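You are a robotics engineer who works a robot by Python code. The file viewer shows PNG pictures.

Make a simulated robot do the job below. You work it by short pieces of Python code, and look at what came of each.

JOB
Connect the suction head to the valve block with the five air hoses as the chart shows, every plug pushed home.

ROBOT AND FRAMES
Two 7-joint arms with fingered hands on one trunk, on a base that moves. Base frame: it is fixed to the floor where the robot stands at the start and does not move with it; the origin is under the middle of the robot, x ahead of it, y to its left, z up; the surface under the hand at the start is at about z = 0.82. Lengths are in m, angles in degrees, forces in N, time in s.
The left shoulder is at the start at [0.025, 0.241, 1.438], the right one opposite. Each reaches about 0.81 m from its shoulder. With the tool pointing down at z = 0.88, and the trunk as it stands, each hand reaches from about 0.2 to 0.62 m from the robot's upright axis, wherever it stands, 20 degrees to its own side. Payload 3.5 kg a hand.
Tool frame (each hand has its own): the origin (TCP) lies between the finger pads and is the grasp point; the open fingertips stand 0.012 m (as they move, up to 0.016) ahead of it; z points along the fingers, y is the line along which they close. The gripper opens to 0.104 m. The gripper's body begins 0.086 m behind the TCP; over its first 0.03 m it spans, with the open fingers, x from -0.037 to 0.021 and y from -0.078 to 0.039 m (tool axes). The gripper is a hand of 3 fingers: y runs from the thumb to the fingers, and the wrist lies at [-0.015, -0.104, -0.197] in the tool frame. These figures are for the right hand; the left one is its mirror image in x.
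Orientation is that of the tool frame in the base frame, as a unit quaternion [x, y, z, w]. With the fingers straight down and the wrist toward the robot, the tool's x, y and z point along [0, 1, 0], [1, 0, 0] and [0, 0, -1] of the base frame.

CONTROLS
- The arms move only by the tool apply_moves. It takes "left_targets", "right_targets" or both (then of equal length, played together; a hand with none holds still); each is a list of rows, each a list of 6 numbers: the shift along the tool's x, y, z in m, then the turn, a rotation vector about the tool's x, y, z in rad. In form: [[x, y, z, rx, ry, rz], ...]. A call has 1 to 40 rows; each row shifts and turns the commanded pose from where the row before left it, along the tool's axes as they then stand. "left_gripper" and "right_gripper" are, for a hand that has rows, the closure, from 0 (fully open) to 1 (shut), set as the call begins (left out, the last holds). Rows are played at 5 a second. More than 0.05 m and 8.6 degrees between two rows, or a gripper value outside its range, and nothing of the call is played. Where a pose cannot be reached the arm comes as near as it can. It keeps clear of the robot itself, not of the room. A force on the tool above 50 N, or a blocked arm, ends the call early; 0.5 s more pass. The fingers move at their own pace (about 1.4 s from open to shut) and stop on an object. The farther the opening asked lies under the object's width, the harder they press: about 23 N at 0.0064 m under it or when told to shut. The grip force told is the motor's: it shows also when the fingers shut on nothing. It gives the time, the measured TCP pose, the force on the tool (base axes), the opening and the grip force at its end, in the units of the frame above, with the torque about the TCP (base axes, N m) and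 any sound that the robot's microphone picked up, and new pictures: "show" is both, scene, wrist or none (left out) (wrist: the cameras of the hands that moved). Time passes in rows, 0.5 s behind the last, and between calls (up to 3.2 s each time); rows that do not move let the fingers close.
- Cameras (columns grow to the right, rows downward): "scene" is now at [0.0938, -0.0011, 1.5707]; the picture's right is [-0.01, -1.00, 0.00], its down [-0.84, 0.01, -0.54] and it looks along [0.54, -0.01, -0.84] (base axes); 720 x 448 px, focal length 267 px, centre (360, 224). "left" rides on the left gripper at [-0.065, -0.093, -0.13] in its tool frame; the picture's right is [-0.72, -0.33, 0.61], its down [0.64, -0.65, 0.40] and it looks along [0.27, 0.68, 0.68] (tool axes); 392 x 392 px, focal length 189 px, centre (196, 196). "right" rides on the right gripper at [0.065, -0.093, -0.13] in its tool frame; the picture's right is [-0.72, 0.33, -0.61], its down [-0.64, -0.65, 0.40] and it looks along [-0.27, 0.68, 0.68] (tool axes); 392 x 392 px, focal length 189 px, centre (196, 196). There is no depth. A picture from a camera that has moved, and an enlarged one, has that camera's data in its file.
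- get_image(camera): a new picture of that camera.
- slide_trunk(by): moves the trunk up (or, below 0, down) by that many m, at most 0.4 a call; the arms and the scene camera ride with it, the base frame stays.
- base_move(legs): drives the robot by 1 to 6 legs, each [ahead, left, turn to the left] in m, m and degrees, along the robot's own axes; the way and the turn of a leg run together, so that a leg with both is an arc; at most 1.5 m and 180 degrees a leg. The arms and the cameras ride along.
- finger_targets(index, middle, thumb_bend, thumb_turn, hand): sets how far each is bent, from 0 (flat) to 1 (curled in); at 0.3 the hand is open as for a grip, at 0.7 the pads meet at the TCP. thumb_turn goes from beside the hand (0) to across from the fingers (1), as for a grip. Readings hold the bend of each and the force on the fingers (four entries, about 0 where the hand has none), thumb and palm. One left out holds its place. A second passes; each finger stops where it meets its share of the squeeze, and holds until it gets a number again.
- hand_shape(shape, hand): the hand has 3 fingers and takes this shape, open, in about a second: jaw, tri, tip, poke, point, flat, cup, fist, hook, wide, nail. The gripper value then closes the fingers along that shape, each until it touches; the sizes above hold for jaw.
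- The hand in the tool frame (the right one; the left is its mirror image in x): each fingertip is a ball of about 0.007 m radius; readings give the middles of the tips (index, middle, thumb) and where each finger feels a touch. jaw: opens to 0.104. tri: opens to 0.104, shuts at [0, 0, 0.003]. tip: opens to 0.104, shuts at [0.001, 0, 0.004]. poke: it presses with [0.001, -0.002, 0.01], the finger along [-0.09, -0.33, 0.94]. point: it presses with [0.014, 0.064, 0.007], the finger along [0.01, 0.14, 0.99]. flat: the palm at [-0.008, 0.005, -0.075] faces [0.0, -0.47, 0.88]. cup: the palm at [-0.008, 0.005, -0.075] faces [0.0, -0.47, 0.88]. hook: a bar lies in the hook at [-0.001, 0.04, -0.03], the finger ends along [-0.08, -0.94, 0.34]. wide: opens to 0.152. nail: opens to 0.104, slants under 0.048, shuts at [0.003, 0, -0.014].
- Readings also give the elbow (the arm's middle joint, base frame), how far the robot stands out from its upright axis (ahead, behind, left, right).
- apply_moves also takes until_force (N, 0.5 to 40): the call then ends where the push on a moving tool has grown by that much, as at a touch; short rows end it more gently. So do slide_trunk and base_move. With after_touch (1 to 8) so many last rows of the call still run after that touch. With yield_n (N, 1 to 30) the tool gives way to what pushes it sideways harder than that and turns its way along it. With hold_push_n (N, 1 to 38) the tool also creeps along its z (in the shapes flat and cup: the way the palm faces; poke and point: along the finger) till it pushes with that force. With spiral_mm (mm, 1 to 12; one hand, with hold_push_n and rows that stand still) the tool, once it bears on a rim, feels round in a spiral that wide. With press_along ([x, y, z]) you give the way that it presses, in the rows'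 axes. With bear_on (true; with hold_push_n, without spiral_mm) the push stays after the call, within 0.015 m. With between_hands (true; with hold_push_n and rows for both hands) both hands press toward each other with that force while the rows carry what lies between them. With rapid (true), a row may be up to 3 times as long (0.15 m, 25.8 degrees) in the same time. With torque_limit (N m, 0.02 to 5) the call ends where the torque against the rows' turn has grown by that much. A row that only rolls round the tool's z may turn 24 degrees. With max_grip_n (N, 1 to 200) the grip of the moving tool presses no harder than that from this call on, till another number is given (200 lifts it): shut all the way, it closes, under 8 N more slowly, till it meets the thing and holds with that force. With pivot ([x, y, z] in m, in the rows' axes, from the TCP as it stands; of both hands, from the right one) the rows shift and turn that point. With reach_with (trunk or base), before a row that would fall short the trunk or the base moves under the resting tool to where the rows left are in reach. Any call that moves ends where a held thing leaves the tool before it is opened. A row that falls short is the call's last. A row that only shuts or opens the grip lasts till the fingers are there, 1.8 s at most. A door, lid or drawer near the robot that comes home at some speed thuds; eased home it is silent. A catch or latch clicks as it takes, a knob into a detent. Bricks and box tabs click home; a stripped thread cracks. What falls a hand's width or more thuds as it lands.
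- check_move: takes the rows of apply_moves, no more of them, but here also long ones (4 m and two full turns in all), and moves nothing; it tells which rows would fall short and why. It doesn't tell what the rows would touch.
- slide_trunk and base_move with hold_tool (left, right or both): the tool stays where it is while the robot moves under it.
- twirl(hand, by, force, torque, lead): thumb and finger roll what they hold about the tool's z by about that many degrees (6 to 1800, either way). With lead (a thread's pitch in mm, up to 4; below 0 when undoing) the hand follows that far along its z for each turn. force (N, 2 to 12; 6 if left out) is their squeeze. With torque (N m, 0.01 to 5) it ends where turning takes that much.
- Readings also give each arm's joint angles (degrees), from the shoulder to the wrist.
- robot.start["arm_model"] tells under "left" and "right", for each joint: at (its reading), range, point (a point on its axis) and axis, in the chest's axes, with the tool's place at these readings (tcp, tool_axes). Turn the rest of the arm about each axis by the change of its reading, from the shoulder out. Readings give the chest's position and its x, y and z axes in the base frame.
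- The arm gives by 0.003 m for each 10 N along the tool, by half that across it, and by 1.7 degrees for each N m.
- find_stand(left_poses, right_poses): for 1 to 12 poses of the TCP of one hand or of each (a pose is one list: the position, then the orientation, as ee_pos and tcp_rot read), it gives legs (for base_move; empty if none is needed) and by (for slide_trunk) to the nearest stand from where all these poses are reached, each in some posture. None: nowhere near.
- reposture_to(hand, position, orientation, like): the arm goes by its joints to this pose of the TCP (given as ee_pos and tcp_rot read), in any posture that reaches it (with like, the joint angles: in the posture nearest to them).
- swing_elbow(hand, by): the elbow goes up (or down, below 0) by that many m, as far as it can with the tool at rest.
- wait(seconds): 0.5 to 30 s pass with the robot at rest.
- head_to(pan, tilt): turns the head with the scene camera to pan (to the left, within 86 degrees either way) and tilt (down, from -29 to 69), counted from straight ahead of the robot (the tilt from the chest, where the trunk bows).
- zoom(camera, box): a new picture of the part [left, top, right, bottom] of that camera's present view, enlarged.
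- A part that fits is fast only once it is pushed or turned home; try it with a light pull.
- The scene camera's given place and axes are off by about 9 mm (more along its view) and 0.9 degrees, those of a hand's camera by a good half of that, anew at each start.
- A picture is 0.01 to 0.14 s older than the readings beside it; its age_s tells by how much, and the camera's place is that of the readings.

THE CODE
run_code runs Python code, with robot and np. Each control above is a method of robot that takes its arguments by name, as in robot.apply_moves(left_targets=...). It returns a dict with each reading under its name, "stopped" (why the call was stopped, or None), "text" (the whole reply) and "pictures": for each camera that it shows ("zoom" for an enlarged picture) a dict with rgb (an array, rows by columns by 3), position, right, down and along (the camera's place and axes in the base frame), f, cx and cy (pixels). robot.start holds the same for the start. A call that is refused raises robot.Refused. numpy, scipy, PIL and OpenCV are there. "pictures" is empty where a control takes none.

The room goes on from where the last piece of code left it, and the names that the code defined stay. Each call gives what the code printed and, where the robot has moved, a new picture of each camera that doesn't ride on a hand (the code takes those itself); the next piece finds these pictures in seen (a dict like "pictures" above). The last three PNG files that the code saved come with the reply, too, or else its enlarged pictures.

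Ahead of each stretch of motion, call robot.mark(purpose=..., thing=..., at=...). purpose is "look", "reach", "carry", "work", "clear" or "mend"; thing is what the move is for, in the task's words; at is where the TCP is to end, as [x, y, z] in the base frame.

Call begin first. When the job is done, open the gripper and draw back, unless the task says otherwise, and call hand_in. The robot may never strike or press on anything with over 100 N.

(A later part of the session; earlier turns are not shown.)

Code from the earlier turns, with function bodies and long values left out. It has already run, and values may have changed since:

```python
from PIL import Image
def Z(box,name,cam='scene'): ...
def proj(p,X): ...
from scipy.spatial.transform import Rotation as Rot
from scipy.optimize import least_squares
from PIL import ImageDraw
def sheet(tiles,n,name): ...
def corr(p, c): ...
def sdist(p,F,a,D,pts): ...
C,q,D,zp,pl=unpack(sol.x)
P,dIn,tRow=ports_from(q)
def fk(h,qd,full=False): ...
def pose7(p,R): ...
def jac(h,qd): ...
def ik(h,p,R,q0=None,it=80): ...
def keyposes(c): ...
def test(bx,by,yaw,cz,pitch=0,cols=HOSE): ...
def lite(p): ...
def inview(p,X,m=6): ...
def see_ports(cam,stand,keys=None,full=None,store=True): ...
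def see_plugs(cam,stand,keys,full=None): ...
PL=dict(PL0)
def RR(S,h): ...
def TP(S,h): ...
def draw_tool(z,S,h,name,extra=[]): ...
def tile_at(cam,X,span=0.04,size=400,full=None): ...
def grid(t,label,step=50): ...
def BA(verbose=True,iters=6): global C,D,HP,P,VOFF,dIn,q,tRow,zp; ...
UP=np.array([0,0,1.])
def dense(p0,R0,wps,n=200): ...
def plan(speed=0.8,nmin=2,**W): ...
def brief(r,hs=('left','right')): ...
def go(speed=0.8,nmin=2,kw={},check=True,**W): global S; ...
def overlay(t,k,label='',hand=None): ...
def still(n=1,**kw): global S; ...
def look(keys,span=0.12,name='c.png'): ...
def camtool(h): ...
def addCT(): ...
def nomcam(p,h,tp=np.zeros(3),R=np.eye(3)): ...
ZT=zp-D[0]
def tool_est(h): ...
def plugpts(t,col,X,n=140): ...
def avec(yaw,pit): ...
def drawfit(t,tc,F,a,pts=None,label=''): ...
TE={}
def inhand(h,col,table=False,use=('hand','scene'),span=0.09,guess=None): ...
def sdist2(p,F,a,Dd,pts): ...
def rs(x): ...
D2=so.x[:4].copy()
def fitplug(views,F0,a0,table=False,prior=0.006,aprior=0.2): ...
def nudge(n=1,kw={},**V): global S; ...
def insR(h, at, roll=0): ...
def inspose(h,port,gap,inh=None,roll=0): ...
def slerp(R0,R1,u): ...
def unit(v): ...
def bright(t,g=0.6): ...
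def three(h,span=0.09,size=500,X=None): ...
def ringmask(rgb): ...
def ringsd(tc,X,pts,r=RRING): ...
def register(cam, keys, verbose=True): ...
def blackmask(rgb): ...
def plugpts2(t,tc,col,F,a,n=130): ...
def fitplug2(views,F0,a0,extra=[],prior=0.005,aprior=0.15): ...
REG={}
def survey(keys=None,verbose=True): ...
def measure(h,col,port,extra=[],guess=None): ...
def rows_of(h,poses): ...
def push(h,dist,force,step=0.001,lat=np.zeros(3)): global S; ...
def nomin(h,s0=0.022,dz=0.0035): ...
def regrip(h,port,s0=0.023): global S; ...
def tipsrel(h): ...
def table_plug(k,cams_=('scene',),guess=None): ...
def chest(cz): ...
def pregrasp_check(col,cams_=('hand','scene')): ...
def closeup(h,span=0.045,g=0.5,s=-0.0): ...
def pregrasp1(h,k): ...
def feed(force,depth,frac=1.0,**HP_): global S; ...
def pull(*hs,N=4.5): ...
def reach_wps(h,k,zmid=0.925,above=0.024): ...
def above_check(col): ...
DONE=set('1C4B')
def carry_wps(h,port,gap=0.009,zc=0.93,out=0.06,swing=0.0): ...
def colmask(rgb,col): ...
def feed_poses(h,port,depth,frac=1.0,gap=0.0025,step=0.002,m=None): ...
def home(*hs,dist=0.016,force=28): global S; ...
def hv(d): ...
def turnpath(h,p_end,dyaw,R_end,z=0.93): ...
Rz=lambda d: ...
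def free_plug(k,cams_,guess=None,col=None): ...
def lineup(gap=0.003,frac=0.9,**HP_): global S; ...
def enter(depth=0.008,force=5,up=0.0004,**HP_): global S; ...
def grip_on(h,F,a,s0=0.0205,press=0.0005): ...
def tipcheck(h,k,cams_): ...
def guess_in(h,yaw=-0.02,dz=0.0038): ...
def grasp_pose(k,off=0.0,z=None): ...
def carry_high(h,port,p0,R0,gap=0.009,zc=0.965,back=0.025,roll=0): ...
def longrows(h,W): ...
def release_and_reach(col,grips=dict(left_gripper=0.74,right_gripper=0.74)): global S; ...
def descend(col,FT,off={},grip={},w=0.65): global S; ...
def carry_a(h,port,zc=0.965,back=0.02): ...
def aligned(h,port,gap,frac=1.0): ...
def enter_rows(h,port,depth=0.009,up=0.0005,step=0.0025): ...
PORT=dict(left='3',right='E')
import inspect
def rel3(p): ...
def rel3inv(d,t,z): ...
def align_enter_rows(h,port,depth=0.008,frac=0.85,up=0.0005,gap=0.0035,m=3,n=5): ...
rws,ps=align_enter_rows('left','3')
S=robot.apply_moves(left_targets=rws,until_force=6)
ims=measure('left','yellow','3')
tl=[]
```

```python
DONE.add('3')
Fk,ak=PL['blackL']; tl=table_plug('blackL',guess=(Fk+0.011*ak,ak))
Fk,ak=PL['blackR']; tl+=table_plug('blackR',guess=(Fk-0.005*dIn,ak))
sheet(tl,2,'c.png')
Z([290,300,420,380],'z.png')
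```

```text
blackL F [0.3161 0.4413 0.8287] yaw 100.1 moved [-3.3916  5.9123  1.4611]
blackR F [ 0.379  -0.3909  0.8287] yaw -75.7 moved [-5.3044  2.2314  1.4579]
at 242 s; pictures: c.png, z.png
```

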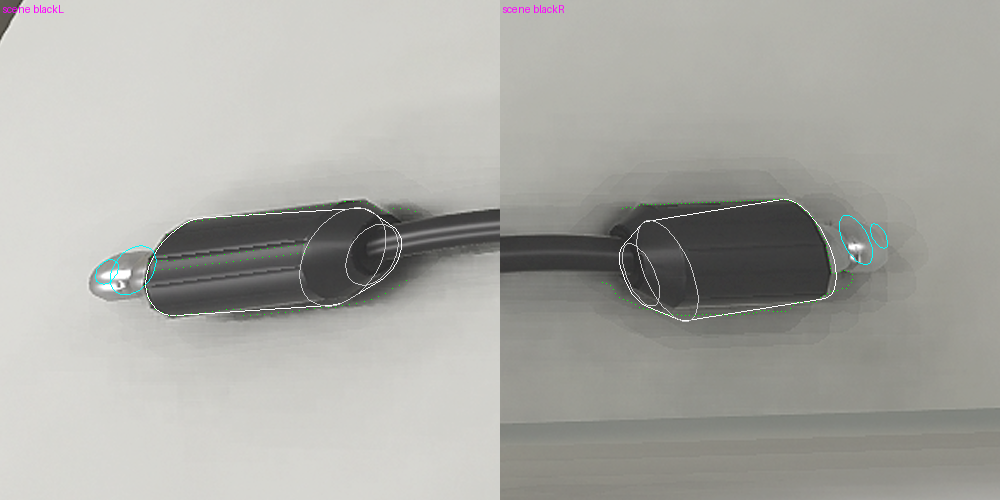

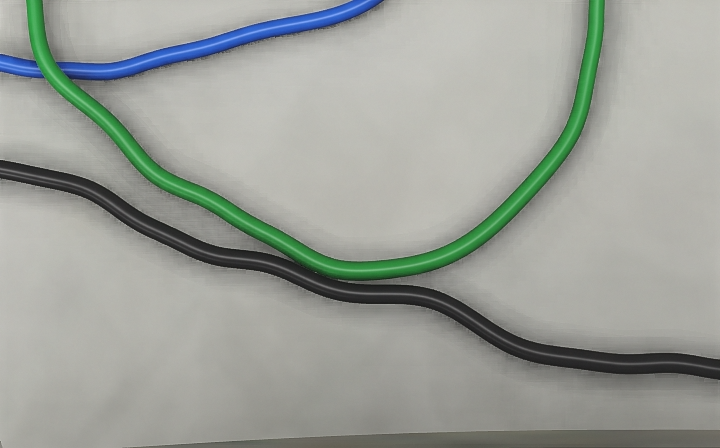

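```python
def enh(t,g=0.6,lo=5,hi=150):
    x=np.clip((t['rgb'].astype(float)-lo)/(hi-lo),0,1)**g; t2=dict(t); t2['rgb']=(x*255).astype(np.uint8); return t2
def grid(im,step=100):
    im=im.copy(); d=ImageDraw.Draw(im)
    for x in range(0,im.width,step):
        for y in range(0,im.height,step): d.line([(x-3,y),(x+3,y)],fill='orange'); d.line([(x,y-3),(x,y+3)],fill='orange')
    return im
TB={}
for k in('blackL','blackR'):
    Fk,ak=PL[k]; t=tile_at('scene',Fk-0.012*ak,0.08,700); TB[k]=(t,corr(t,REG['scene']))
sheet([grid(Image.fromarray(enh(TB[k][0],0.8,20,200)['rgb'])) for k in TB],2,'c.png')
print(D2)
```

```text
[0.008  0.026  0.0316 0.005 ]
at 242 s; pictures: c.png
```

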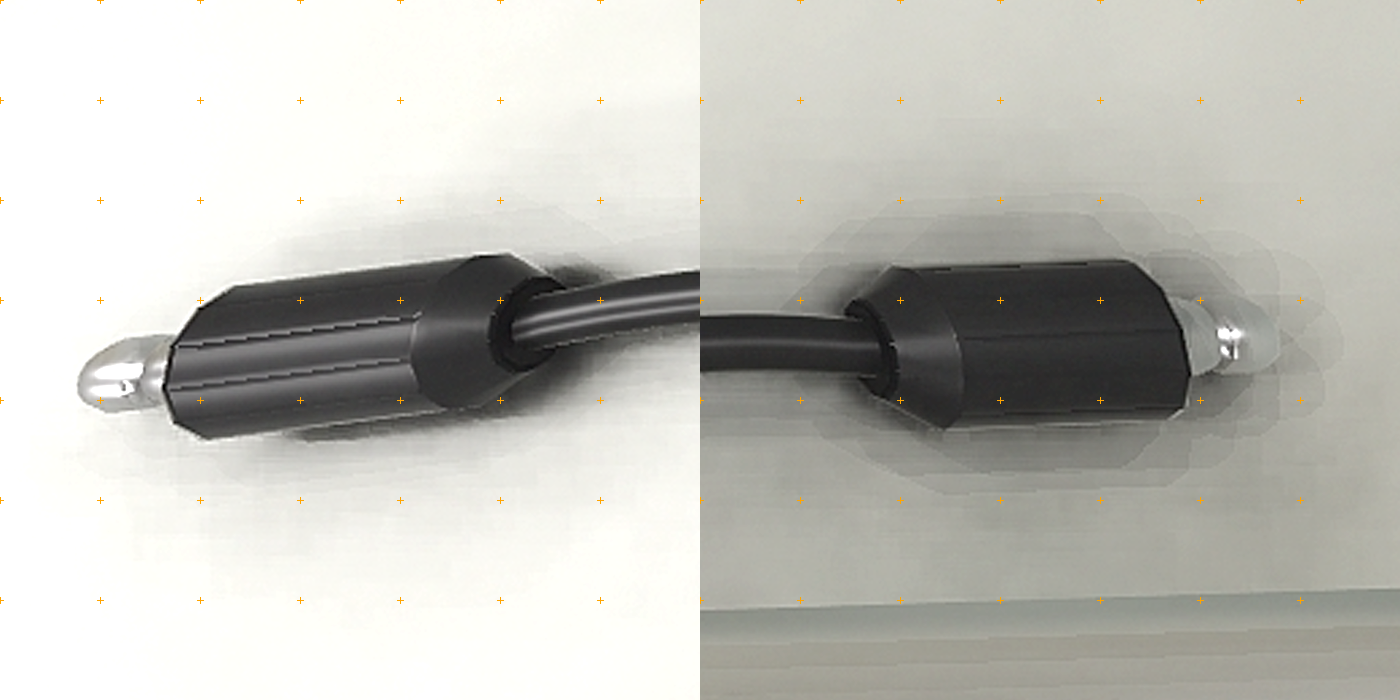

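```python
def manfit(views,F0,a0,table=False,axpts=[],prior=0.006,aprior=0.2,sig=0.35,offs=True):
    # views: list of (tc, silhouette points); axpts: (view index, s, (u,v)) points on the plug axis
    y0,p0=np.arctan2(a0[1],a0[0]),np.arcsin(a0[2]); M0=F0-0.02*a0; nv=len(views)
    ks=[tc['f']/((F0-tc['position'])@tc['along'])/1000 for tc,_ in views]
    def unp(x): a=avec(y0+x[3],p0+x[4]); return M0+x[:3]+0.02*a,a
    def res(x):
        F,a=unp(x); r=list(x[:5]/[prior,prior,prior,aprior,aprior])+list(x[5:]/(0.3 if offs else 0.01))
        if table: r+=[((F-0.013*a)[2]-zp)/0.0002,a[2]/0.005]
        for i,(tc,pts) in enumerate(views):
            if len(pts): r+=list(sdist(tc,F,a,D2,np.array(pts,float)+x[5+2*i:7+2*i]*ks[i])/ks[i]/sig)
        for i,s_,uv in axpts: r+=list((proj(views[i][0],F+s_*a)-np.array(uv)-x[5+2*i:7+2*i]*ks[i])/ks[i]/sig)
        return np.array(r)
    so=least_squares(res,np.zeros(5+2*nv),x_scale=[.001,.001,.001,.03,.03]+[0.5]*(2*nv))
    print('rms %.2f'%np.sqrt(np.mean(so.fun**2)),'sd',(np.sqrt(np.diag(np.linalg.inv(so.jac.T@so.jac)))[:5]*1000).round(1))
    return unp(so.x)
pts={'blackL':[(240,286),(350,271),(470,255),(510,254),(545,275),(210,439),(330,422),(460,406),(510,385),(165,390),(172,345),(200,310),(175,422)],
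     'blackR':[(230,265),(330,262),(425,260),(460,285),(485,335),(490,385),(475,416),(360,424),(250,428),(210,413),(160,290)]}
tl=[]
for k in TB:
    t,tc=TB[k]; Fk,ak=manfit([(tc,pts[k])],*PL[k],table=True,offs=False); PL[k]=(Fk,unit([ak[0],ak[1],0])); print(k,Fk,np.degrees(np.arctan2(ak[1],ak[0])))
    tl.append(drawfit(enh(t,0.8,20,200),tc,Fk,ak,pts[k],k))
sheet(tl,2,'c.png')
Wl,Wr=reach_wps('left','blackL'),reach_wps('right','blackR')
for W in(Wl,Wr): print([w[0] for w in W])
rows,poses=plan(0.85,left=Wl,right=Wr); print(len(rows['left_targets'])); print(robot.check_move(**rows)['text'])
```

```text
rms 0.35 sd [ 0.1  0.3  0.2 11.2  4.9]
blackL [0.3157 0.4416 0.8286] 104.16912656117472
rms 0.54 sd [ 0.1  0.2  0.2 11.9  5. ]
blackR [ 0.3786 -0.3903  0.8286] -82.02897509468262
[array([0.657 , 0.1966, 0.8962]), array([0.5829, 0.2081, 0.925 ]), array([0.3896, 0.3769, 0.9   ]), array([0.3207, 0.4218, 0.857 ])]
[array([ 0.7359, -0.4161,  0.8927]), array([ 0.6599, -0.4189,  0.925 ]), array([ 0.4494, -0.379 ,  0.9   ]), array([ 0.3758, -0.37  ,  0.857 ])]
19
right hand would fall short: row 13, 14, 15, 16, 17, 18 (row 13: joint 4 at its end (1 is at the shoulder); short by 0.02 m and 6.0 degrees; the last pose is in reach with the trunk moved by 0.1 m; with reach_with the robot looks for a place from which the rows are in reach)
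left fingertips at the last pose, as now bent (base frame): [[0.331, 0.418, 0.854], [0.325, 0.438, 0.857], [0.305, 0.418, 0.856]]
right fingertips at the last pose, as now bent (base frame): [[0.391, -0.362, 0.854], [0.394, -0.379, 0.856], [0.351, -0.374, 0.856]]
at 242 s; pictures: scene, c.png
```

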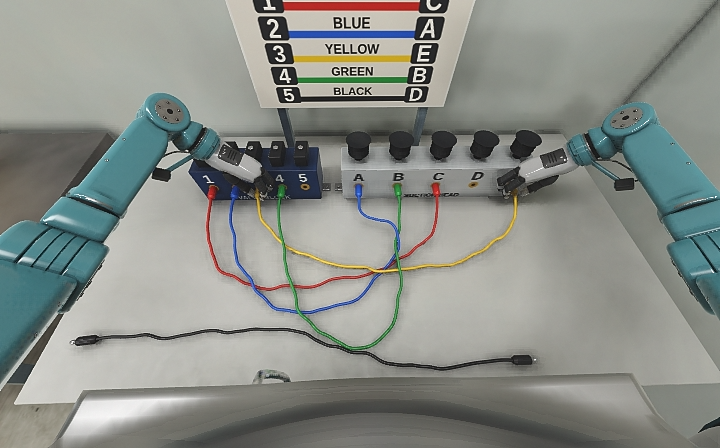

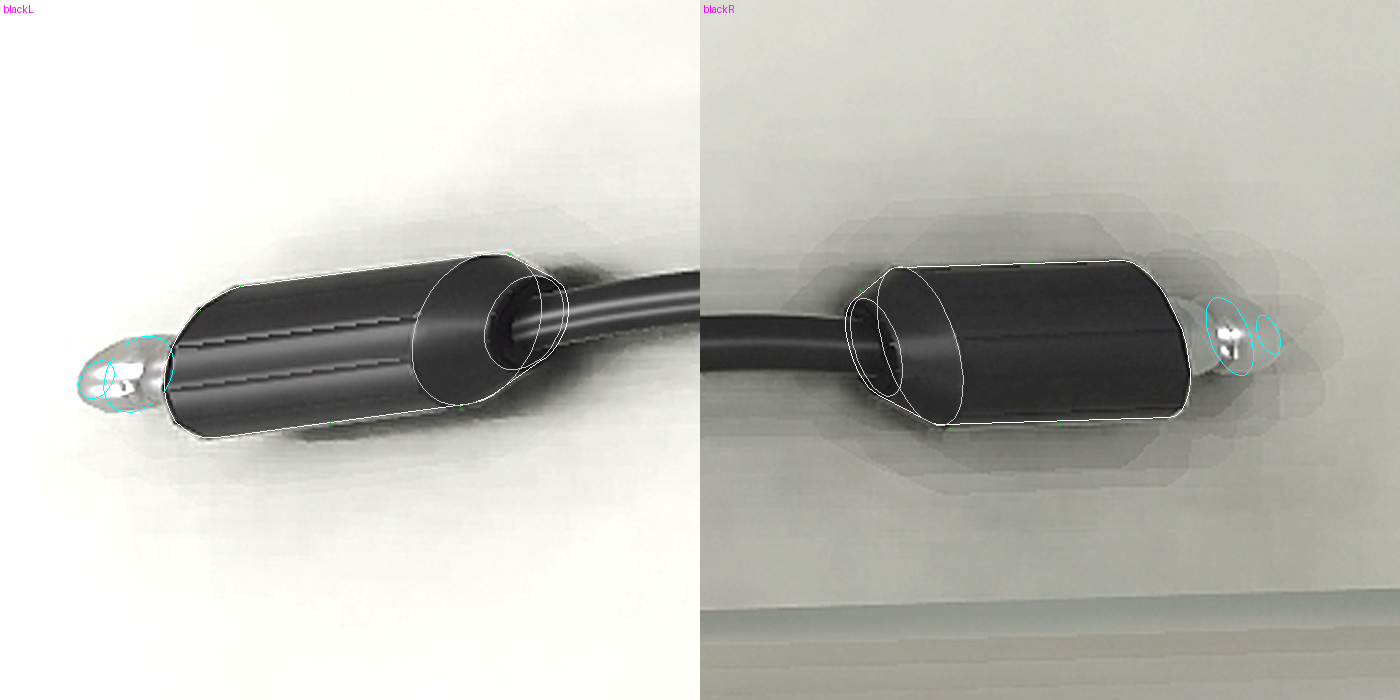

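```python
def P7(p,R): return list(map(float,np.r_[p,Rot.from_matrix(R).as_quat()]))
L=[P7(*grasp_pose('blackL',0,ZT+0.0118)),P7(*inspose('left','5',-0.02,guess_in('left'))),P7(*inspose('left','5',0.03,guess_in('left')))]
Rr_=[P7(*grasp_pose('blackR',0,ZT+0.0118)),P7(*grasp_pose('blackR',0,ZT+0.045)),P7(*inspose('right','D',-0.02,guess_in('right')))]
print(robot.find_stand(left_poses=L,right_poses=Rr_)['text'])
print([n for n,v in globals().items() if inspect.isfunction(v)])
print(S['chest position'])
```

```text
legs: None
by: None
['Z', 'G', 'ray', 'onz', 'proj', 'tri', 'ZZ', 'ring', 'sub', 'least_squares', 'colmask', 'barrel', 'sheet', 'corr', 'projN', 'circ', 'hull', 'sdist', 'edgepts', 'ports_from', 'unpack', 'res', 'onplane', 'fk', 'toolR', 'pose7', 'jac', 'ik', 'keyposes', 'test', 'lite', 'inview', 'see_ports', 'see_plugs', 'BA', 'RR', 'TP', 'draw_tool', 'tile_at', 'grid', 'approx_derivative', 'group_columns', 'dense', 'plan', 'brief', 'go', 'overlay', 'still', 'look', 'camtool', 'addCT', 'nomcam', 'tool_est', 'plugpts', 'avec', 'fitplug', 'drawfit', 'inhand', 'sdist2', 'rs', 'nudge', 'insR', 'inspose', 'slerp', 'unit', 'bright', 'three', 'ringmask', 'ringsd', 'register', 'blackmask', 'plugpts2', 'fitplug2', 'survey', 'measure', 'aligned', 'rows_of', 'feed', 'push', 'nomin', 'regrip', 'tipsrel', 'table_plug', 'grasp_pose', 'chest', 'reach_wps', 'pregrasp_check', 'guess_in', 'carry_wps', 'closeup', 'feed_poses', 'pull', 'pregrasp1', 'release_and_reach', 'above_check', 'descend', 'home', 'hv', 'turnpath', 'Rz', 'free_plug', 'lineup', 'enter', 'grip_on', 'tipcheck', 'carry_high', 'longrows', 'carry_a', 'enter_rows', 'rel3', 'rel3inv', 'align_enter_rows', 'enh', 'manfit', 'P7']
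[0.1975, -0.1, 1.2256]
at 242 s; pictures: scene
```

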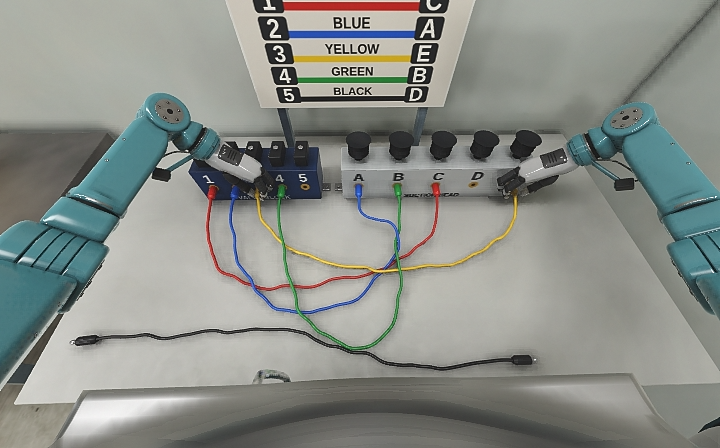

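```python
KP={'gL':('left',grasp_pose('blackL',0,ZT+0.0118)),'gL+':('left',grasp_pose('blackL',0,ZT+0.045)),'5':('left',inspose('left','5',-0.022,guess_in('left'))),
    'gR':('right',grasp_pose('blackR',0,ZT+0.0118)),'gR+':('right',grasp_pose('blackR',0,ZT+0.045)),'D':('right',inspose('right','D',-0.022,guess_in('right')))}
print(chest(1.2256)[0],S['chest position'])
for cz in(1.2256,1.255,1.27,1.285,1.30,1.32):
    c,Rc=chest(cz); out=[]
    for k,(h,(p,R)) in KP.items():
        q0=S[h+'_joint angles'] if k in'5D' else [20,40,-23,120,38,-66,0]
        q,e,_=ik(h,Rc.T@(p-c),Rc.T@R,q0); out.append('%s e%.1f q4 %.0f q6 %.0f'%(k,e*1000,q[3],q[5]))
    print(cz,' | '.join(out))
for k in('5','D'):
    h,(p,R)=KP[k]; print(k,robot.check_move(**{h+'_targets':rows_of(h,[(p,R)])})['text'])
for k in KP:
    h,(p,R)=KP[k]; print(k,robot.find_stand(**{h+'_poses':[P7(p,R)]})['text'].replace('\n',' '))
```

```text
[ 0.1972 -0.0997  1.2256] [0.1975, -0.1, 1.2256]
1.2256 gL e0.0 q4 126 q6 -38 | gL+ e0.0 q4 130 q6 -44 | 5 e0.0 q4 70 q6 -77 | gR e46.7 q4 141 q6 -50 | gR+ e76.1 q4 141 q6 -30 | D e0.0 q4 60 q6 -83
1.255 gL e0.0 q4 121 q6 -35 | gL+ e0.0 q4 126 q6 -39 | 5 e0.0 q4 64 q6 -75 | gR e19.3 q4 141 q6 -47 | gR+ e49.7 q4 141 q6 -51 | D e0.0 q4 53 q6 -81
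1.27 gL e0.0 q4 119 q6 -33 | gL+ e0.0 q4 124 q6 -37 | 5 e0.0 q4 60 q6 -73 | gR e5.0 q4 141 q6 -47 | gR+ e35.8 q4 141 q6 -49 | D e0.0 q4 49 q6 -80
1.285 gL e0.2 q4 116 q6 -31 | gL+ e0.0 q4 121 q6 -36 | 5 e0.0 q4 56 q6 -72 | gR e0.0 q4 139 q6 -46 | gR+ e21.7 q4 141 q6 -48 | D e0.1 q4 44 q6 -79
1.3 gL e0.1 q4 113 q6 -30 | gL+ e0.0 q4 119 q6 -34 | 5 e0.1 q4 52 q6 -70 | gR e0.0 q4 136 q6 -44 | gR+ e7.4 q4 141 q6 -48 | D e0.2 q4 38 q6 -78
1.32 gL e0.0 q4 109 q6 -28 | gL+ e0.1 q4 115 q6 -32 | 5 e0.0 q4 44 q6 -68 | gR e0.0 q4 131 q6 -42 | gR+ e0.0 q4 138 q6 -47 | D e0.1 q4 25 q6 -76
5 every row is in reach
left fingertips at the last pose, as now bent (base frame): [[0.675, 0.078, 0.868], [0.696, 0.081, 0.871], [0.679, 0.104, 0.87]]
D every row is in reach
right fingertips at the last pose, as now bent (base frame): [[0.731, -0.3, 0.868], [0.747, -0.297, 0.87], [0.744, -0.34, 0.87]]
gL legs: [] by: 0.0
gL+ legs: [] by: 0.0
5 legs: [] by: -0.1
gR legs: [] by: 0.1
gR+ legs: [] by: 0.1
D legs: [] by: -0.2
at 242 s; pictures: scene
```

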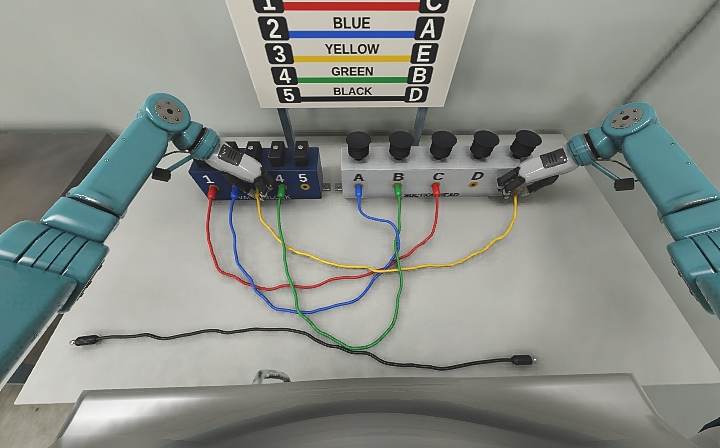

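```python
robot.mark(purpose='clear',thing='yellow hose plugs in their ports',at=list(map(float,TP(S,'left')+0.075*UP)))
still(1,left_gripper=0.74)
assert S['left_width']>0.02
S=robot.slide_trunk(by=0.075); brief(S); print(S['chest position'])
def reach2(h,k,above=0.022):
    g,R=grasp_pose(k,0,ZT+0.0125+above); p0,R0=TP(S,h),RR(S,h)
    w1=p0-0.07*dIn+0.08*(g-p0); w1[2]=0.935
    w2=g+0.25*(p0-g); w2[2]=0.895
    return [(w1,slerp(R0,R,0.15)),(w2,slerp(R0,R,0.85)),(g,R)]
Wl,Wr=reach2('left','blackL'),reach2('right','blackR')
rows,poses=plan(0.85,left=Wl,right=Wr); print(len(rows['left_targets'])); print(robot.check_move(**rows)['text'])
Z([170,120,560,240],'z.png')
```

```text
t 243.8 stopped: None
  left pos [0.6649, 0.1979, 0.8744] F [0.3, -0.1, 0.4] w 0.0278 grip 0.0 ff [0.1, 0.1, 0.0, 0.0, 0.0, 0.0] q [54.9, 30.9, -36.7, 64.0, 82.8, -86.6, -87.4]
  NOTE ["left joints allow a turn about the tool's z of: [90.0, -280.0]"]
t 245.2 stopped: None
  left pos [0.6613, 0.1979, 0.9486] F [-0.2, -0.2, -0.1] w 0.0285 grip 0.0 ff [0.0, 0.1, 0.1, 0.0, 0.0, 0.0] q [52.4, 25.0, -27.7, 58.2, 74.1, -91.5, -91.0]
  right pos [0.7392, -0.4157, 0.945] F [-0.5, 0.5, 0.2] w 0.0281 grip 0.1 ff [0.1, 0.1, 0.1, 0.1, 0.0, 0.0] q [52.1, 36.2, -18.3, 46.2, 75.4, -92.6, -103.6]
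[0.1809, -0.1031, 1.2974]
19
every row is in reach
left fingertips at the last pose, as now bent (base frame): [[0.342, 0.423, 0.852], [0.338, 0.439, 0.854], [0.299, 0.418, 0.853]]
right fingertips at the last pose, as now bent (base frame): [[0.396, -0.362, 0.85], [0.399, -0.379, 0.852], [0.356, -0.375, 0.851]]
at 245 s; pictures: scene, z.png
```

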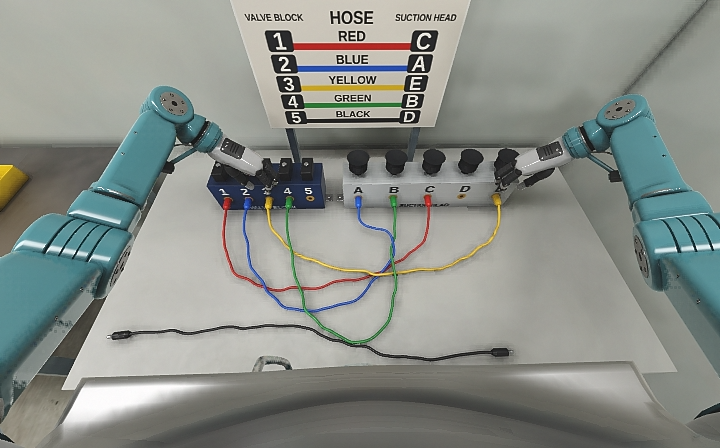

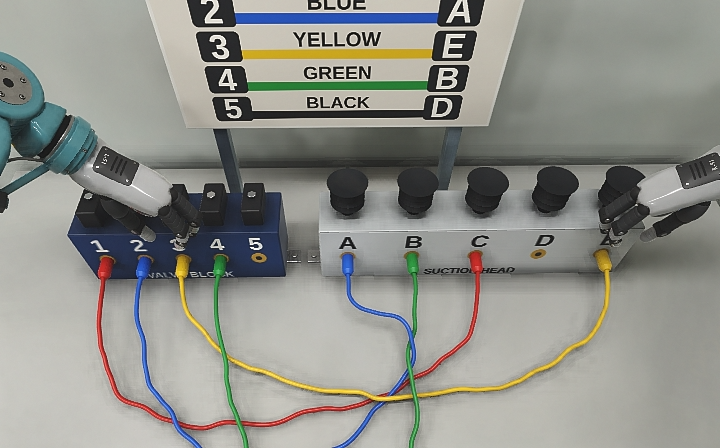

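```python
robot.mark(purpose='reach',thing='black hose plugs',at=list(map(float,Wl[-1][0])))
go(left=Wl,right=Wr,speed=0.85,check=False)
def blacktiles(span=0.08,size=600,g=0.7,hi=190):
    for h in('left','right'): TE[h]=tool_est(h)
    REG['scene']=register('scene',['5','D'],True); tl=[]
    for h,k in(('left','blackL'),('right','blackR')):
        Fk,ak=PL[k]
        for cam in(h,'scene'):
            t=tile_at(cam,Fk-0.012*ak,span,size); t=nomcam(t,h,*TE[h]) if cam==h else t; tc=corr(t,C[h] if cam==h else REG['scene']); TB[k,cam]=(t,tc)
            tl.append(grid(drawfit(enh(t,g,10,hi),tc,Fk,ak,None,cam+' '+k)))
    sheet(tl,2,'c.png')
blacktiles()
```

```text
t 249.5 stopped: None
  left pos [0.3217, 0.423, 0.8569] F [1.2, 0.0, -0.1] w 0.0285 grip 0.1 ff [0.0, 0.0, 0.1, 0.0, 0.1, 0.1] q [-38.0, 21.7, 37.9, 116.5, 43.0, -51.8, -18.1]
  right pos [0.376, -0.3702, 0.8555] F [0.2, -0.5, 0.9] w 0.0281 grip 0.0 ff [0.0, 0.1, 0.1, 0.0, 0.1, 0.1] q [-55.2, 8.0, 7.5, 140.3, 2.0, -44.5, 3.1]
  NOTE ["left joints allow a turn about the tool's z of: [210.0, -40.0]", "right joints allow a turn about the tool's z of: [20.0, -300.0]"]
  err left [0.9714 1.241  1.8899] deg [-0.0935  0.0065 -0.2682]
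  err right [ 0.1974 -0.1552  0.4899] deg [ 0.3232 -0.1546  0.1852]
reg scene ['5', 'D'] [ 0.0651 -0.0532  0.2005  0.1422  0.0636  0.0159] 0.12
at 250 s; pictures: scene, c.png
```

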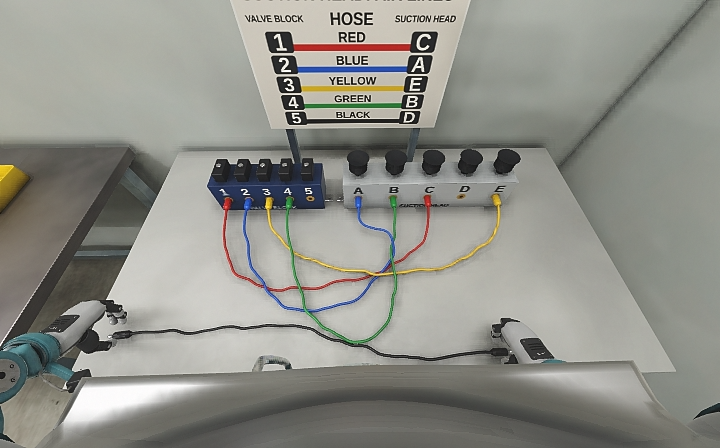

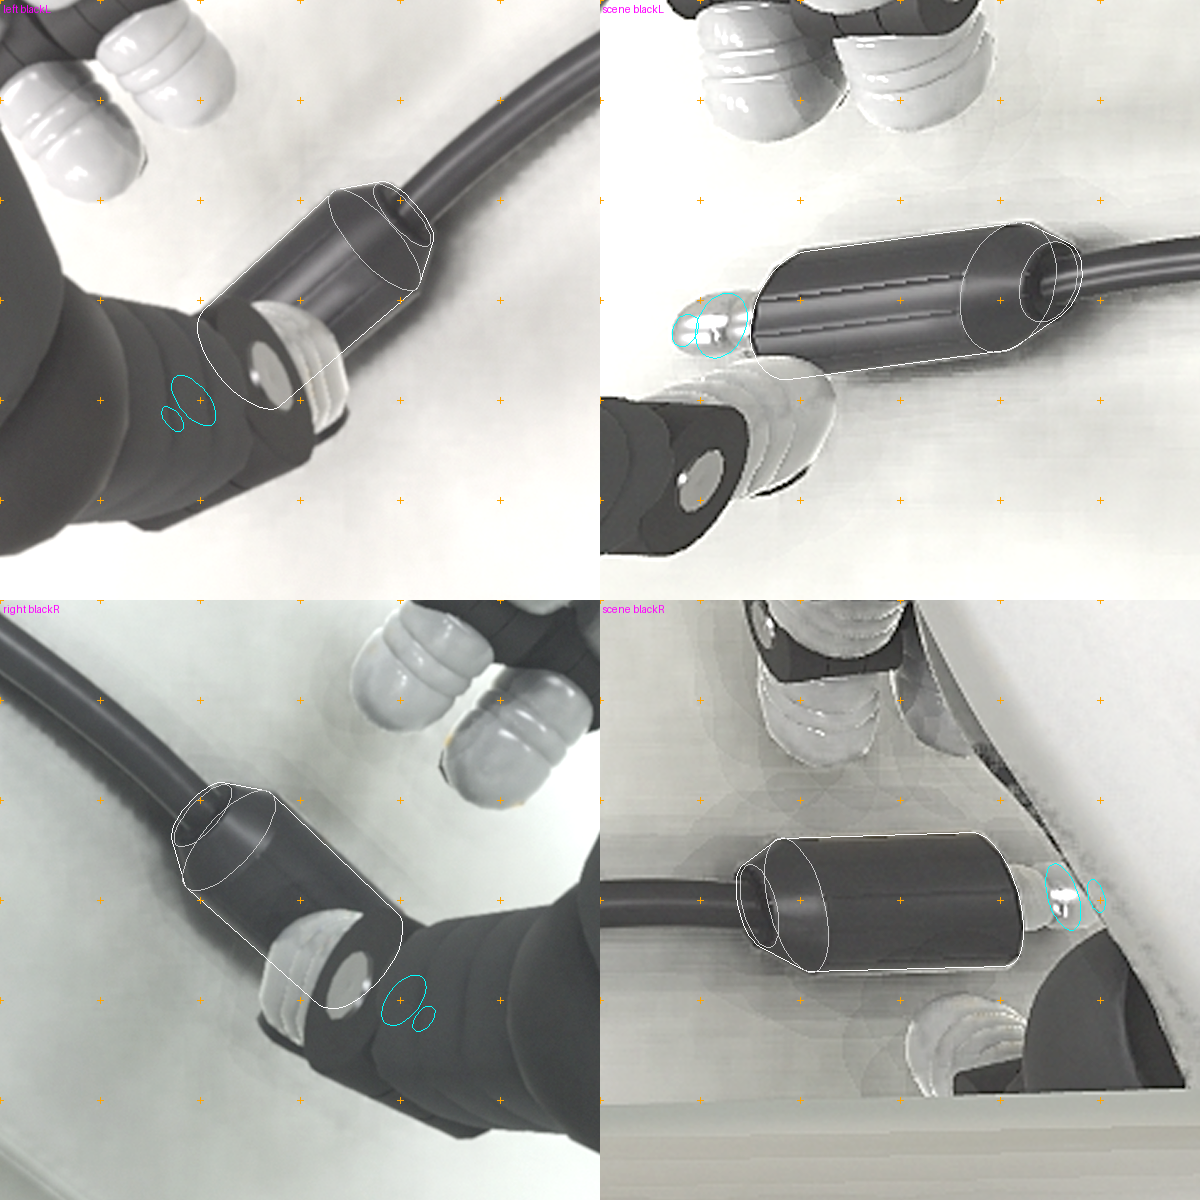

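```python
S0=0.020; W={}
for h,k in(('left','blackL'),('right','blackR')):
    g,R=grasp_pose(k,0,ZT+0.0120); tp,Rt=TE[h]; g=g+TP(S,h)-tp; R=R@Rt.T@RR(S,h); W[h]=[(g+0.012*UP,R),(g,R)]
robot.mark(purpose='reach',thing='black hose plugs',at=list(map(float,W['left'][-1][0])))
go(speed=0.2,kw=dict(left_gripper=0.77,right_gripper=0.77),check=False,**W)
blacktiles()
for h,k in(('left','blackL'),('right','blackR')):
    tp,Rt=TE[h]; Fk,ak=PL[k]; rel=tp+np.array(S[h+'_fingertips'])@Rt.T-Fk; print(h,'tips s',-rel@ak*1000,'across',rel@Rt[:,1]*1000,'z over table',(rel[:,2]+Fk[2]-ZT)*1000,'tcp',(tp[2]-ZT)*1000,'roll',np.degrees(Rt[2,1]),'tilt',np.degrees(Rt[2,0]),S.get(h+'_touch'))
```

```text
t 250.9 stopped: None
  left pos [0.3202, 0.4222, 0.833] F [0.2, 0.2, 2.9] w 0.0242 grip 0.0 ff [1.3, 0.1, 0.0, 0.1, 2.0, 0.1] q [-36.7, 20.6, 35.7, 112.6, 41.9, -48.5, -19.8]
  right pos [0.3757, -0.3703, 0.8334] F [-0.4, -0.6, 2.9] w 0.0217 grip 0.0 ff [2.5, 0.0, 0.1, 0.0, 0.6, 0.0] q [-54.3, 12.3, 3.8, 135.7, -4.4, -41.3, 11.5]
  NOTE ["left joints allow a turn about the tool's z of: [200.0, -30.0]", "right joints allow a turn about the tool's z of: [20.0, -300.0]"]
  err left [-0.9277 -0.2598  0.5367] deg [-0.125  -0.0629  0.2983]
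  err right [-0.3387 -0.2138  0.5216] deg [-0.1093 -0.2191  0.3725]
reg scene ['5', 'D'] [ 0.0391 -0.0322  0.0813  0.1049  0.0712 -0.0472] 0.12
left tips s [25.0746  7.9415 19.7768] across [ 17.9973  18.0973 -19.9027] z over table [ 7.7248 10.9911 10.0068] tcp 12.9051898042154 roll 0.2791906576339682 tilt 6.830355684411403 [[-0.0081, 0.0191, 0.0122], None, [-0.0044, -0.0237, 0.0119]]
right tips s [26.2314  9.6037 20.2025] across [ 18.5329  19.0329 -19.7671] z over table [ 8.2306 10.631   9.9017] tcp 12.75719861315694 roll 0.5503808795807184 tilt -7.155331013989318 [[0.0098, 0.0187, 0.0118], None, [0.0044, -0.0224, 0.0117]]
at 251 s; pictures: scene, c.png
```

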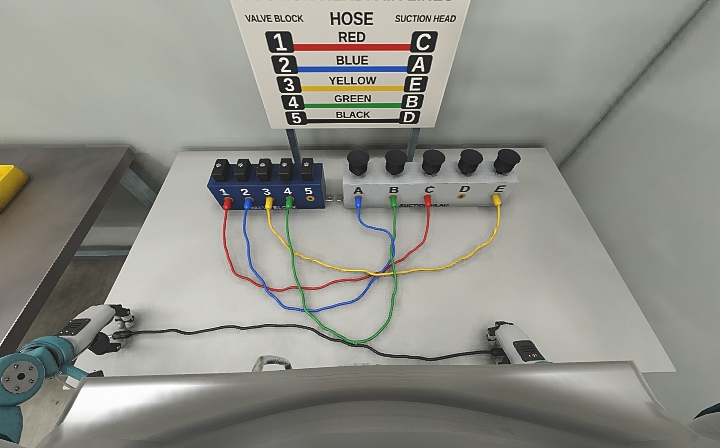

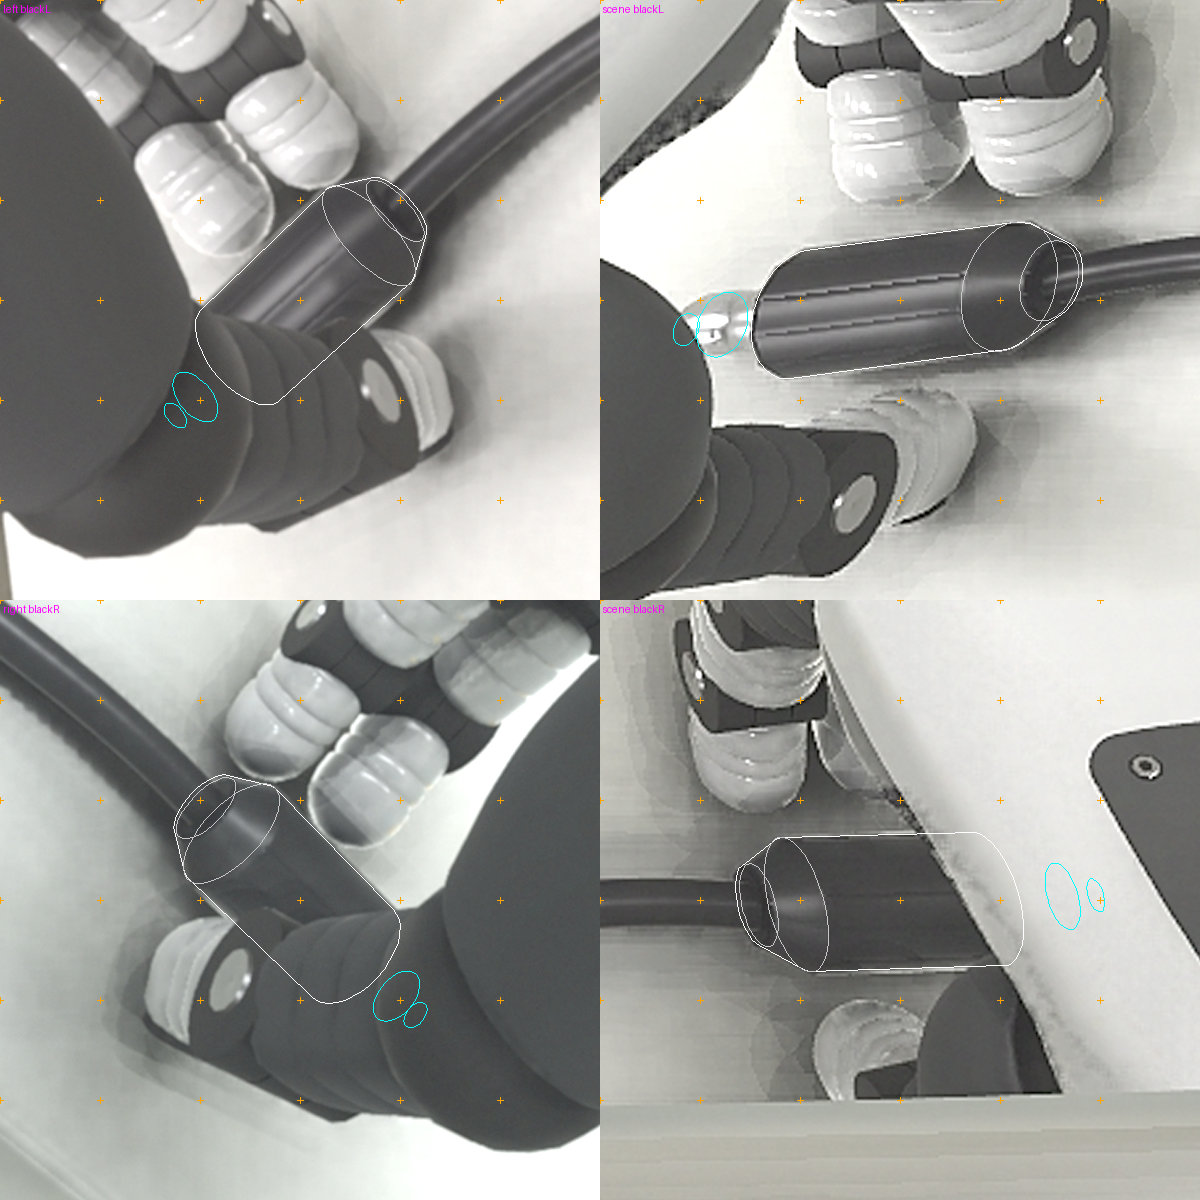

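```python
robot.mark(purpose='reach',thing='black hose plugs',at=list(map(float,TP(S,'left'))))
vL=RR(S,'left').T@(-0.0008*PL['blackL'][1])
S=robot.apply_moves(left_targets=[list(map(float,np.r_[vL,0,0,0])),[0]*6],right_targets=[[0]*6]*2,left_gripper=1.0,right_gripper=1.0,max_grip_n=13); brief(S)
for h in('left','right'): print(S[h+'_fingertips'],S.get(h+'_touch'))
def carry_b(h,port,zc=0.985,gap=0.009,yaw=-0.03):
    p0,R0=TP(S,h),RR(S,h); p1,R1=inspose(h,port,gap,guess_in(h,yaw=yaw)); pa=p1-0.07*dIn; p1=p1+0.0012*UP
    def mix(ud,ut,z):
        v=pa-p0; p=p0+ud*(v@dIn)*dIn+ut*(v@tRow)*tRow; p[2]=z; return p
    return [(p0+0.022*UP+0.004*dIn,R0),(mix(0.28,0.18,0.925),slerp(R0,R1,0.2)),(mix(0.65,0.55,zc),slerp(R0,R1,0.55)),(mix(1.0,0.97,p1[2]+0.065),slerp(R0,R1,0.95)),(p1-0.02*dIn+0.006*UP,R1),(p1,R1)]
Wl,Wr=carry_b('left','5'),carry_b('right','D')
rows,poses=plan(0.8,left=Wl,right=Wr); print(len(rows['left_targets'])); print(robot.check_move(**rows)['text'])
blacktiles()
```

```text
t 251.9 stopped: None
  left pos [0.3202, 0.4227, 0.8335] F [1.1, 0.8, 3.2] w 0.0123 grip 13.4 ff [7.0, 2.3, 0.0, 0.0, 6.5, 0.0] q [-36.7, 20.5, 35.7, 112.8, 41.8, -48.5, -19.7]
  right pos [0.376, -0.3699, 0.8332] F [0.9, 0.4, 1.9] w 0.013 grip 13.1 ff [6.4, 2.8, 0.0, 0.1, 6.8, 0.0] q [-54.1, 12.0, 3.8, 135.8, -4.5, -41.8, 11.6]
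  NOTE ["left joints allow a turn about the tool's z of: [200.0, -30.0]", "right joints allow a turn about the tool's z of: [20.0, -300.0]"]
[[-0.0064, 0.0138, 0.0039], [0.0104, 0.0139, 0.0046], [-0.0005, -0.0147, 0.0028]] [[-0.0074, 0.0115, 0.0072], [0.0106, 0.0083, 0.0053], [-0.0001, -0.0081, 0.0038]]
[[0.0061, 0.0133, 0.0038], [-0.011, 0.0128, 0.0043], [-0.0002, -0.0133, 0.003]] [[0.0055, 0.0105, 0.0071], [-0.0097, 0.0074, 0.0045], [0.0, -0.0092, 0.0044]]
20
right hand would fall short: row 3, 4, 5, 6 (row 3: joint 4 at its end (1 is at the shoulder); short by 0.023 m and 4.0 degrees; another posture of the arm reaches the last pose; with reach_with the robot looks for a place from which the rows are in reach)
left fingertips at the last pose, as now bent (base frame): [[0.652, 0.071, 0.868], [0.669, 0.072, 0.87], [0.655, 0.098, 0.869]]
right fingertips at the last pose, as now bent (base frame): [[0.706, -0.311, 0.867], [0.722, -0.309, 0.869], [0.716, -0.337, 0.869]]
reg scene ['5', 'D'] [ 0.0447 -0.0286  0.0529  0.0927  0.1002 -0.0751] 0.13
at 252 s; pictures: scene, c.png
```

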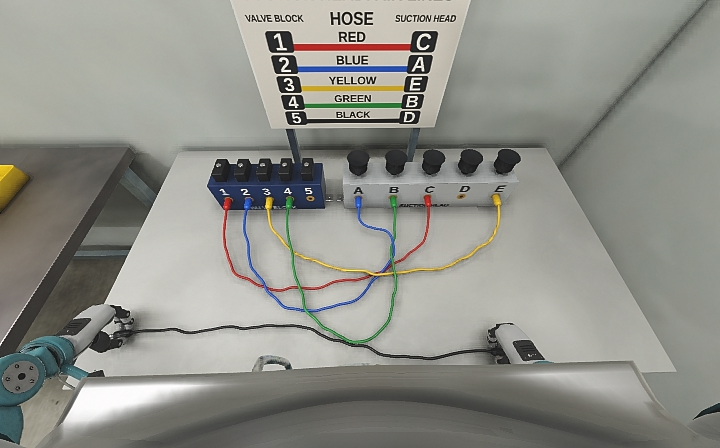

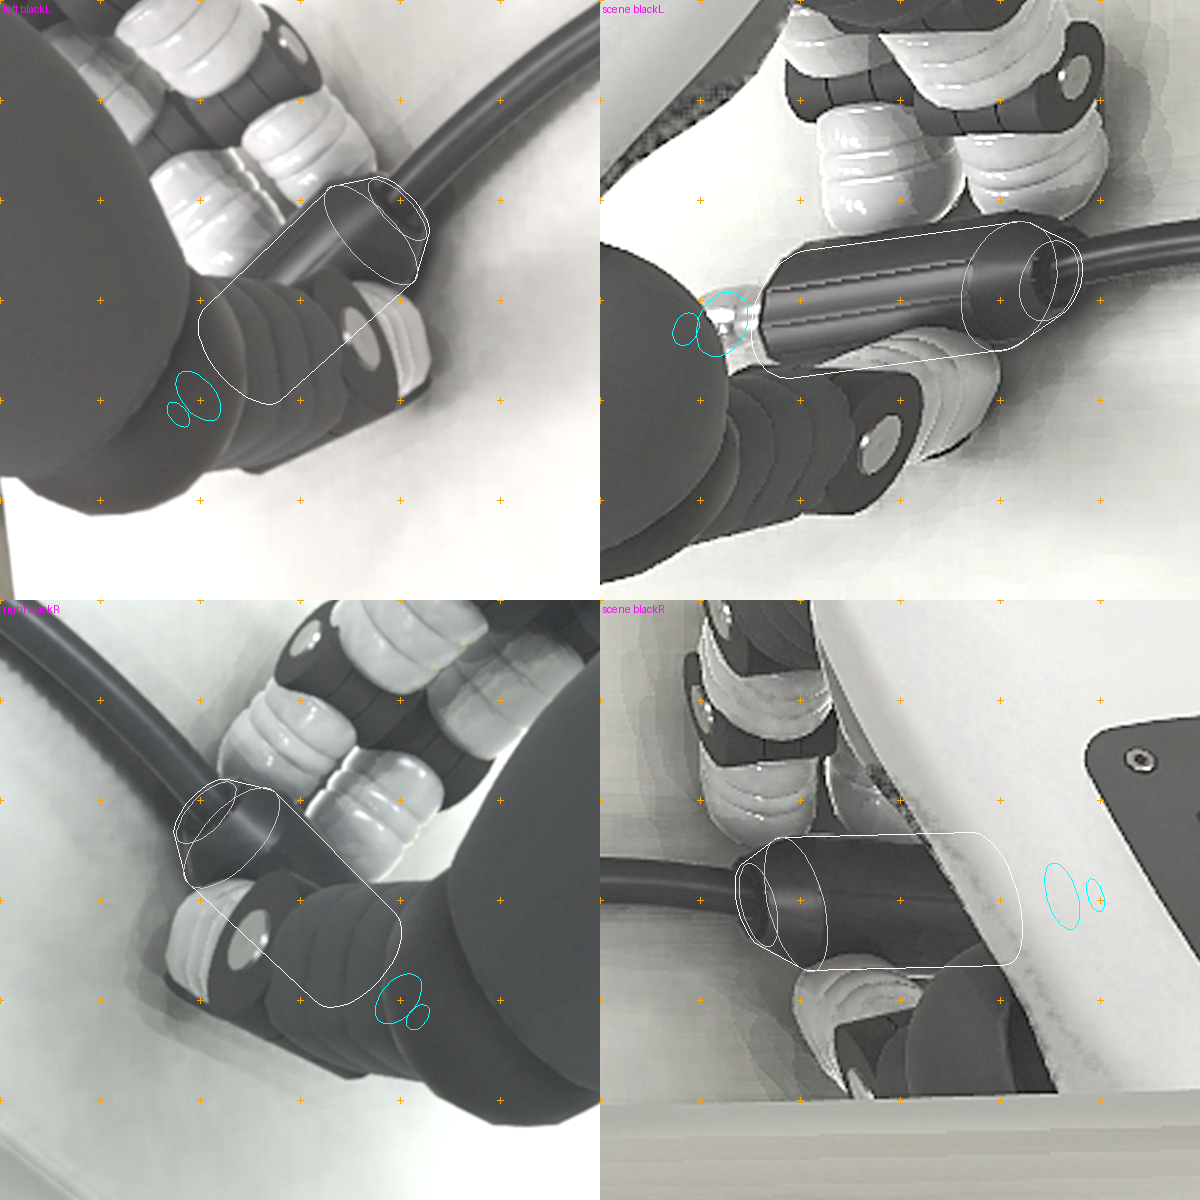

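```python
def carry_c(h,port,prof,gap=0.009,yaw=-0.03):
    p0,R0=TP(S,h),RR(S,h); p1,R1=inspose(h,port,gap,guess_in(h,yaw=yaw)); pa=p1-0.07*dIn; p1=p1+0.0008*UP
    def mix(ud,ut,z):
        v=pa-p0; p=p0+ud*(v@dIn)*dIn+ut*(v@tRow)*tRow; p[2]=z; return p
    return [(p0+0.018*UP+0.006*dIn,R0)]+[(mix(ud,ut,z),slerp(R0,R1,r)) for ud,ut,z,r in prof]+[(p1-0.02*dIn+0.006*UP,R1),(p1,R1)]
Wl=carry_c('left','5',[(0.22,0.2,0.925,0.15),(0.6,0.6,0.985,0.52),(0.98,0.97,0.94,0.95)])
Wr=carry_c('right','D',[(0.3,0.1,0.885,0.2),(0.7,0.55,0.955,0.58),(1.0,0.97,0.93,0.95)])
rows,poses=plan(0.8,left=Wl,right=Wr); print(len(rows['left_targets'])); print(robot.check_move(**rows)['text'])
print(np.c_[poses['left'][0],poses['right'][0],np.linalg.norm(poses['left'][0]-poses['right'][0],axis=1)].round(3))
```

```text
21
every row is in reach
left fingertips at the last pose, as now bent (base frame): [[0.652, 0.07, 0.867], [0.669, 0.072, 0.869], [0.655, 0.098, 0.869]]
right fingertips at the last pose, as now bent (base frame): [[0.706, -0.311, 0.866], [0.722, -0.309, 0.868], [0.716, -0.337, 0.868]]
[[ 0.32   0.423  0.834  0.376 -0.37   0.833  0.795]
 [ 0.324  0.424  0.847  0.379 -0.369  0.845  0.795]
 [ 0.338  0.416  0.874  0.394 -0.367  0.861  0.785]
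 [ 0.353  0.394  0.897  0.418 -0.364  0.871  0.761]
 [ 0.368  0.368  0.916  0.443 -0.361  0.879  0.734]
 [ 0.386  0.344  0.932  0.464 -0.358  0.89   0.707]
 [ 0.403  0.32   0.947  0.483 -0.355  0.903  0.681]
 [ 0.422  0.295  0.96   0.501 -0.353  0.917  0.654]
 [ 0.44   0.27   0.972  0.518 -0.351  0.932  0.626]
 [ 0.458  0.245  0.98   0.534 -0.348  0.944  0.6  ]
 [ 0.475  0.222  0.985  0.55  -0.346  0.952  0.574]
 [ 0.491  0.2    0.984  0.565 -0.344  0.955  0.55 ]
 [ 0.506  0.176  0.982  0.579 -0.342  0.954  0.525]
 [ 0.519  0.152  0.977  0.591 -0.341  0.952  0.498]
 [ 0.533  0.129  0.97   0.602 -0.339  0.948  0.474]
 [ 0.547  0.109  0.962  0.614 -0.338  0.943  0.453]
 [ 0.563  0.095  0.952  0.628 -0.336  0.937  0.436]
 [ 0.581  0.088  0.94   0.644 -0.334  0.93   0.426]
 [ 0.603  0.085  0.915  0.665 -0.331  0.908  0.421]
 [ 0.626  0.084  0.888  0.686 -0.328  0.885  0.416]
 [ 0.647  0.085  0.877  0.705 -0.325  0.876  0.414]
 [ 0.657  0.087  0.874  0.713 -0.324  0.874  0.415]]
at 252 s; pictures: scene
```

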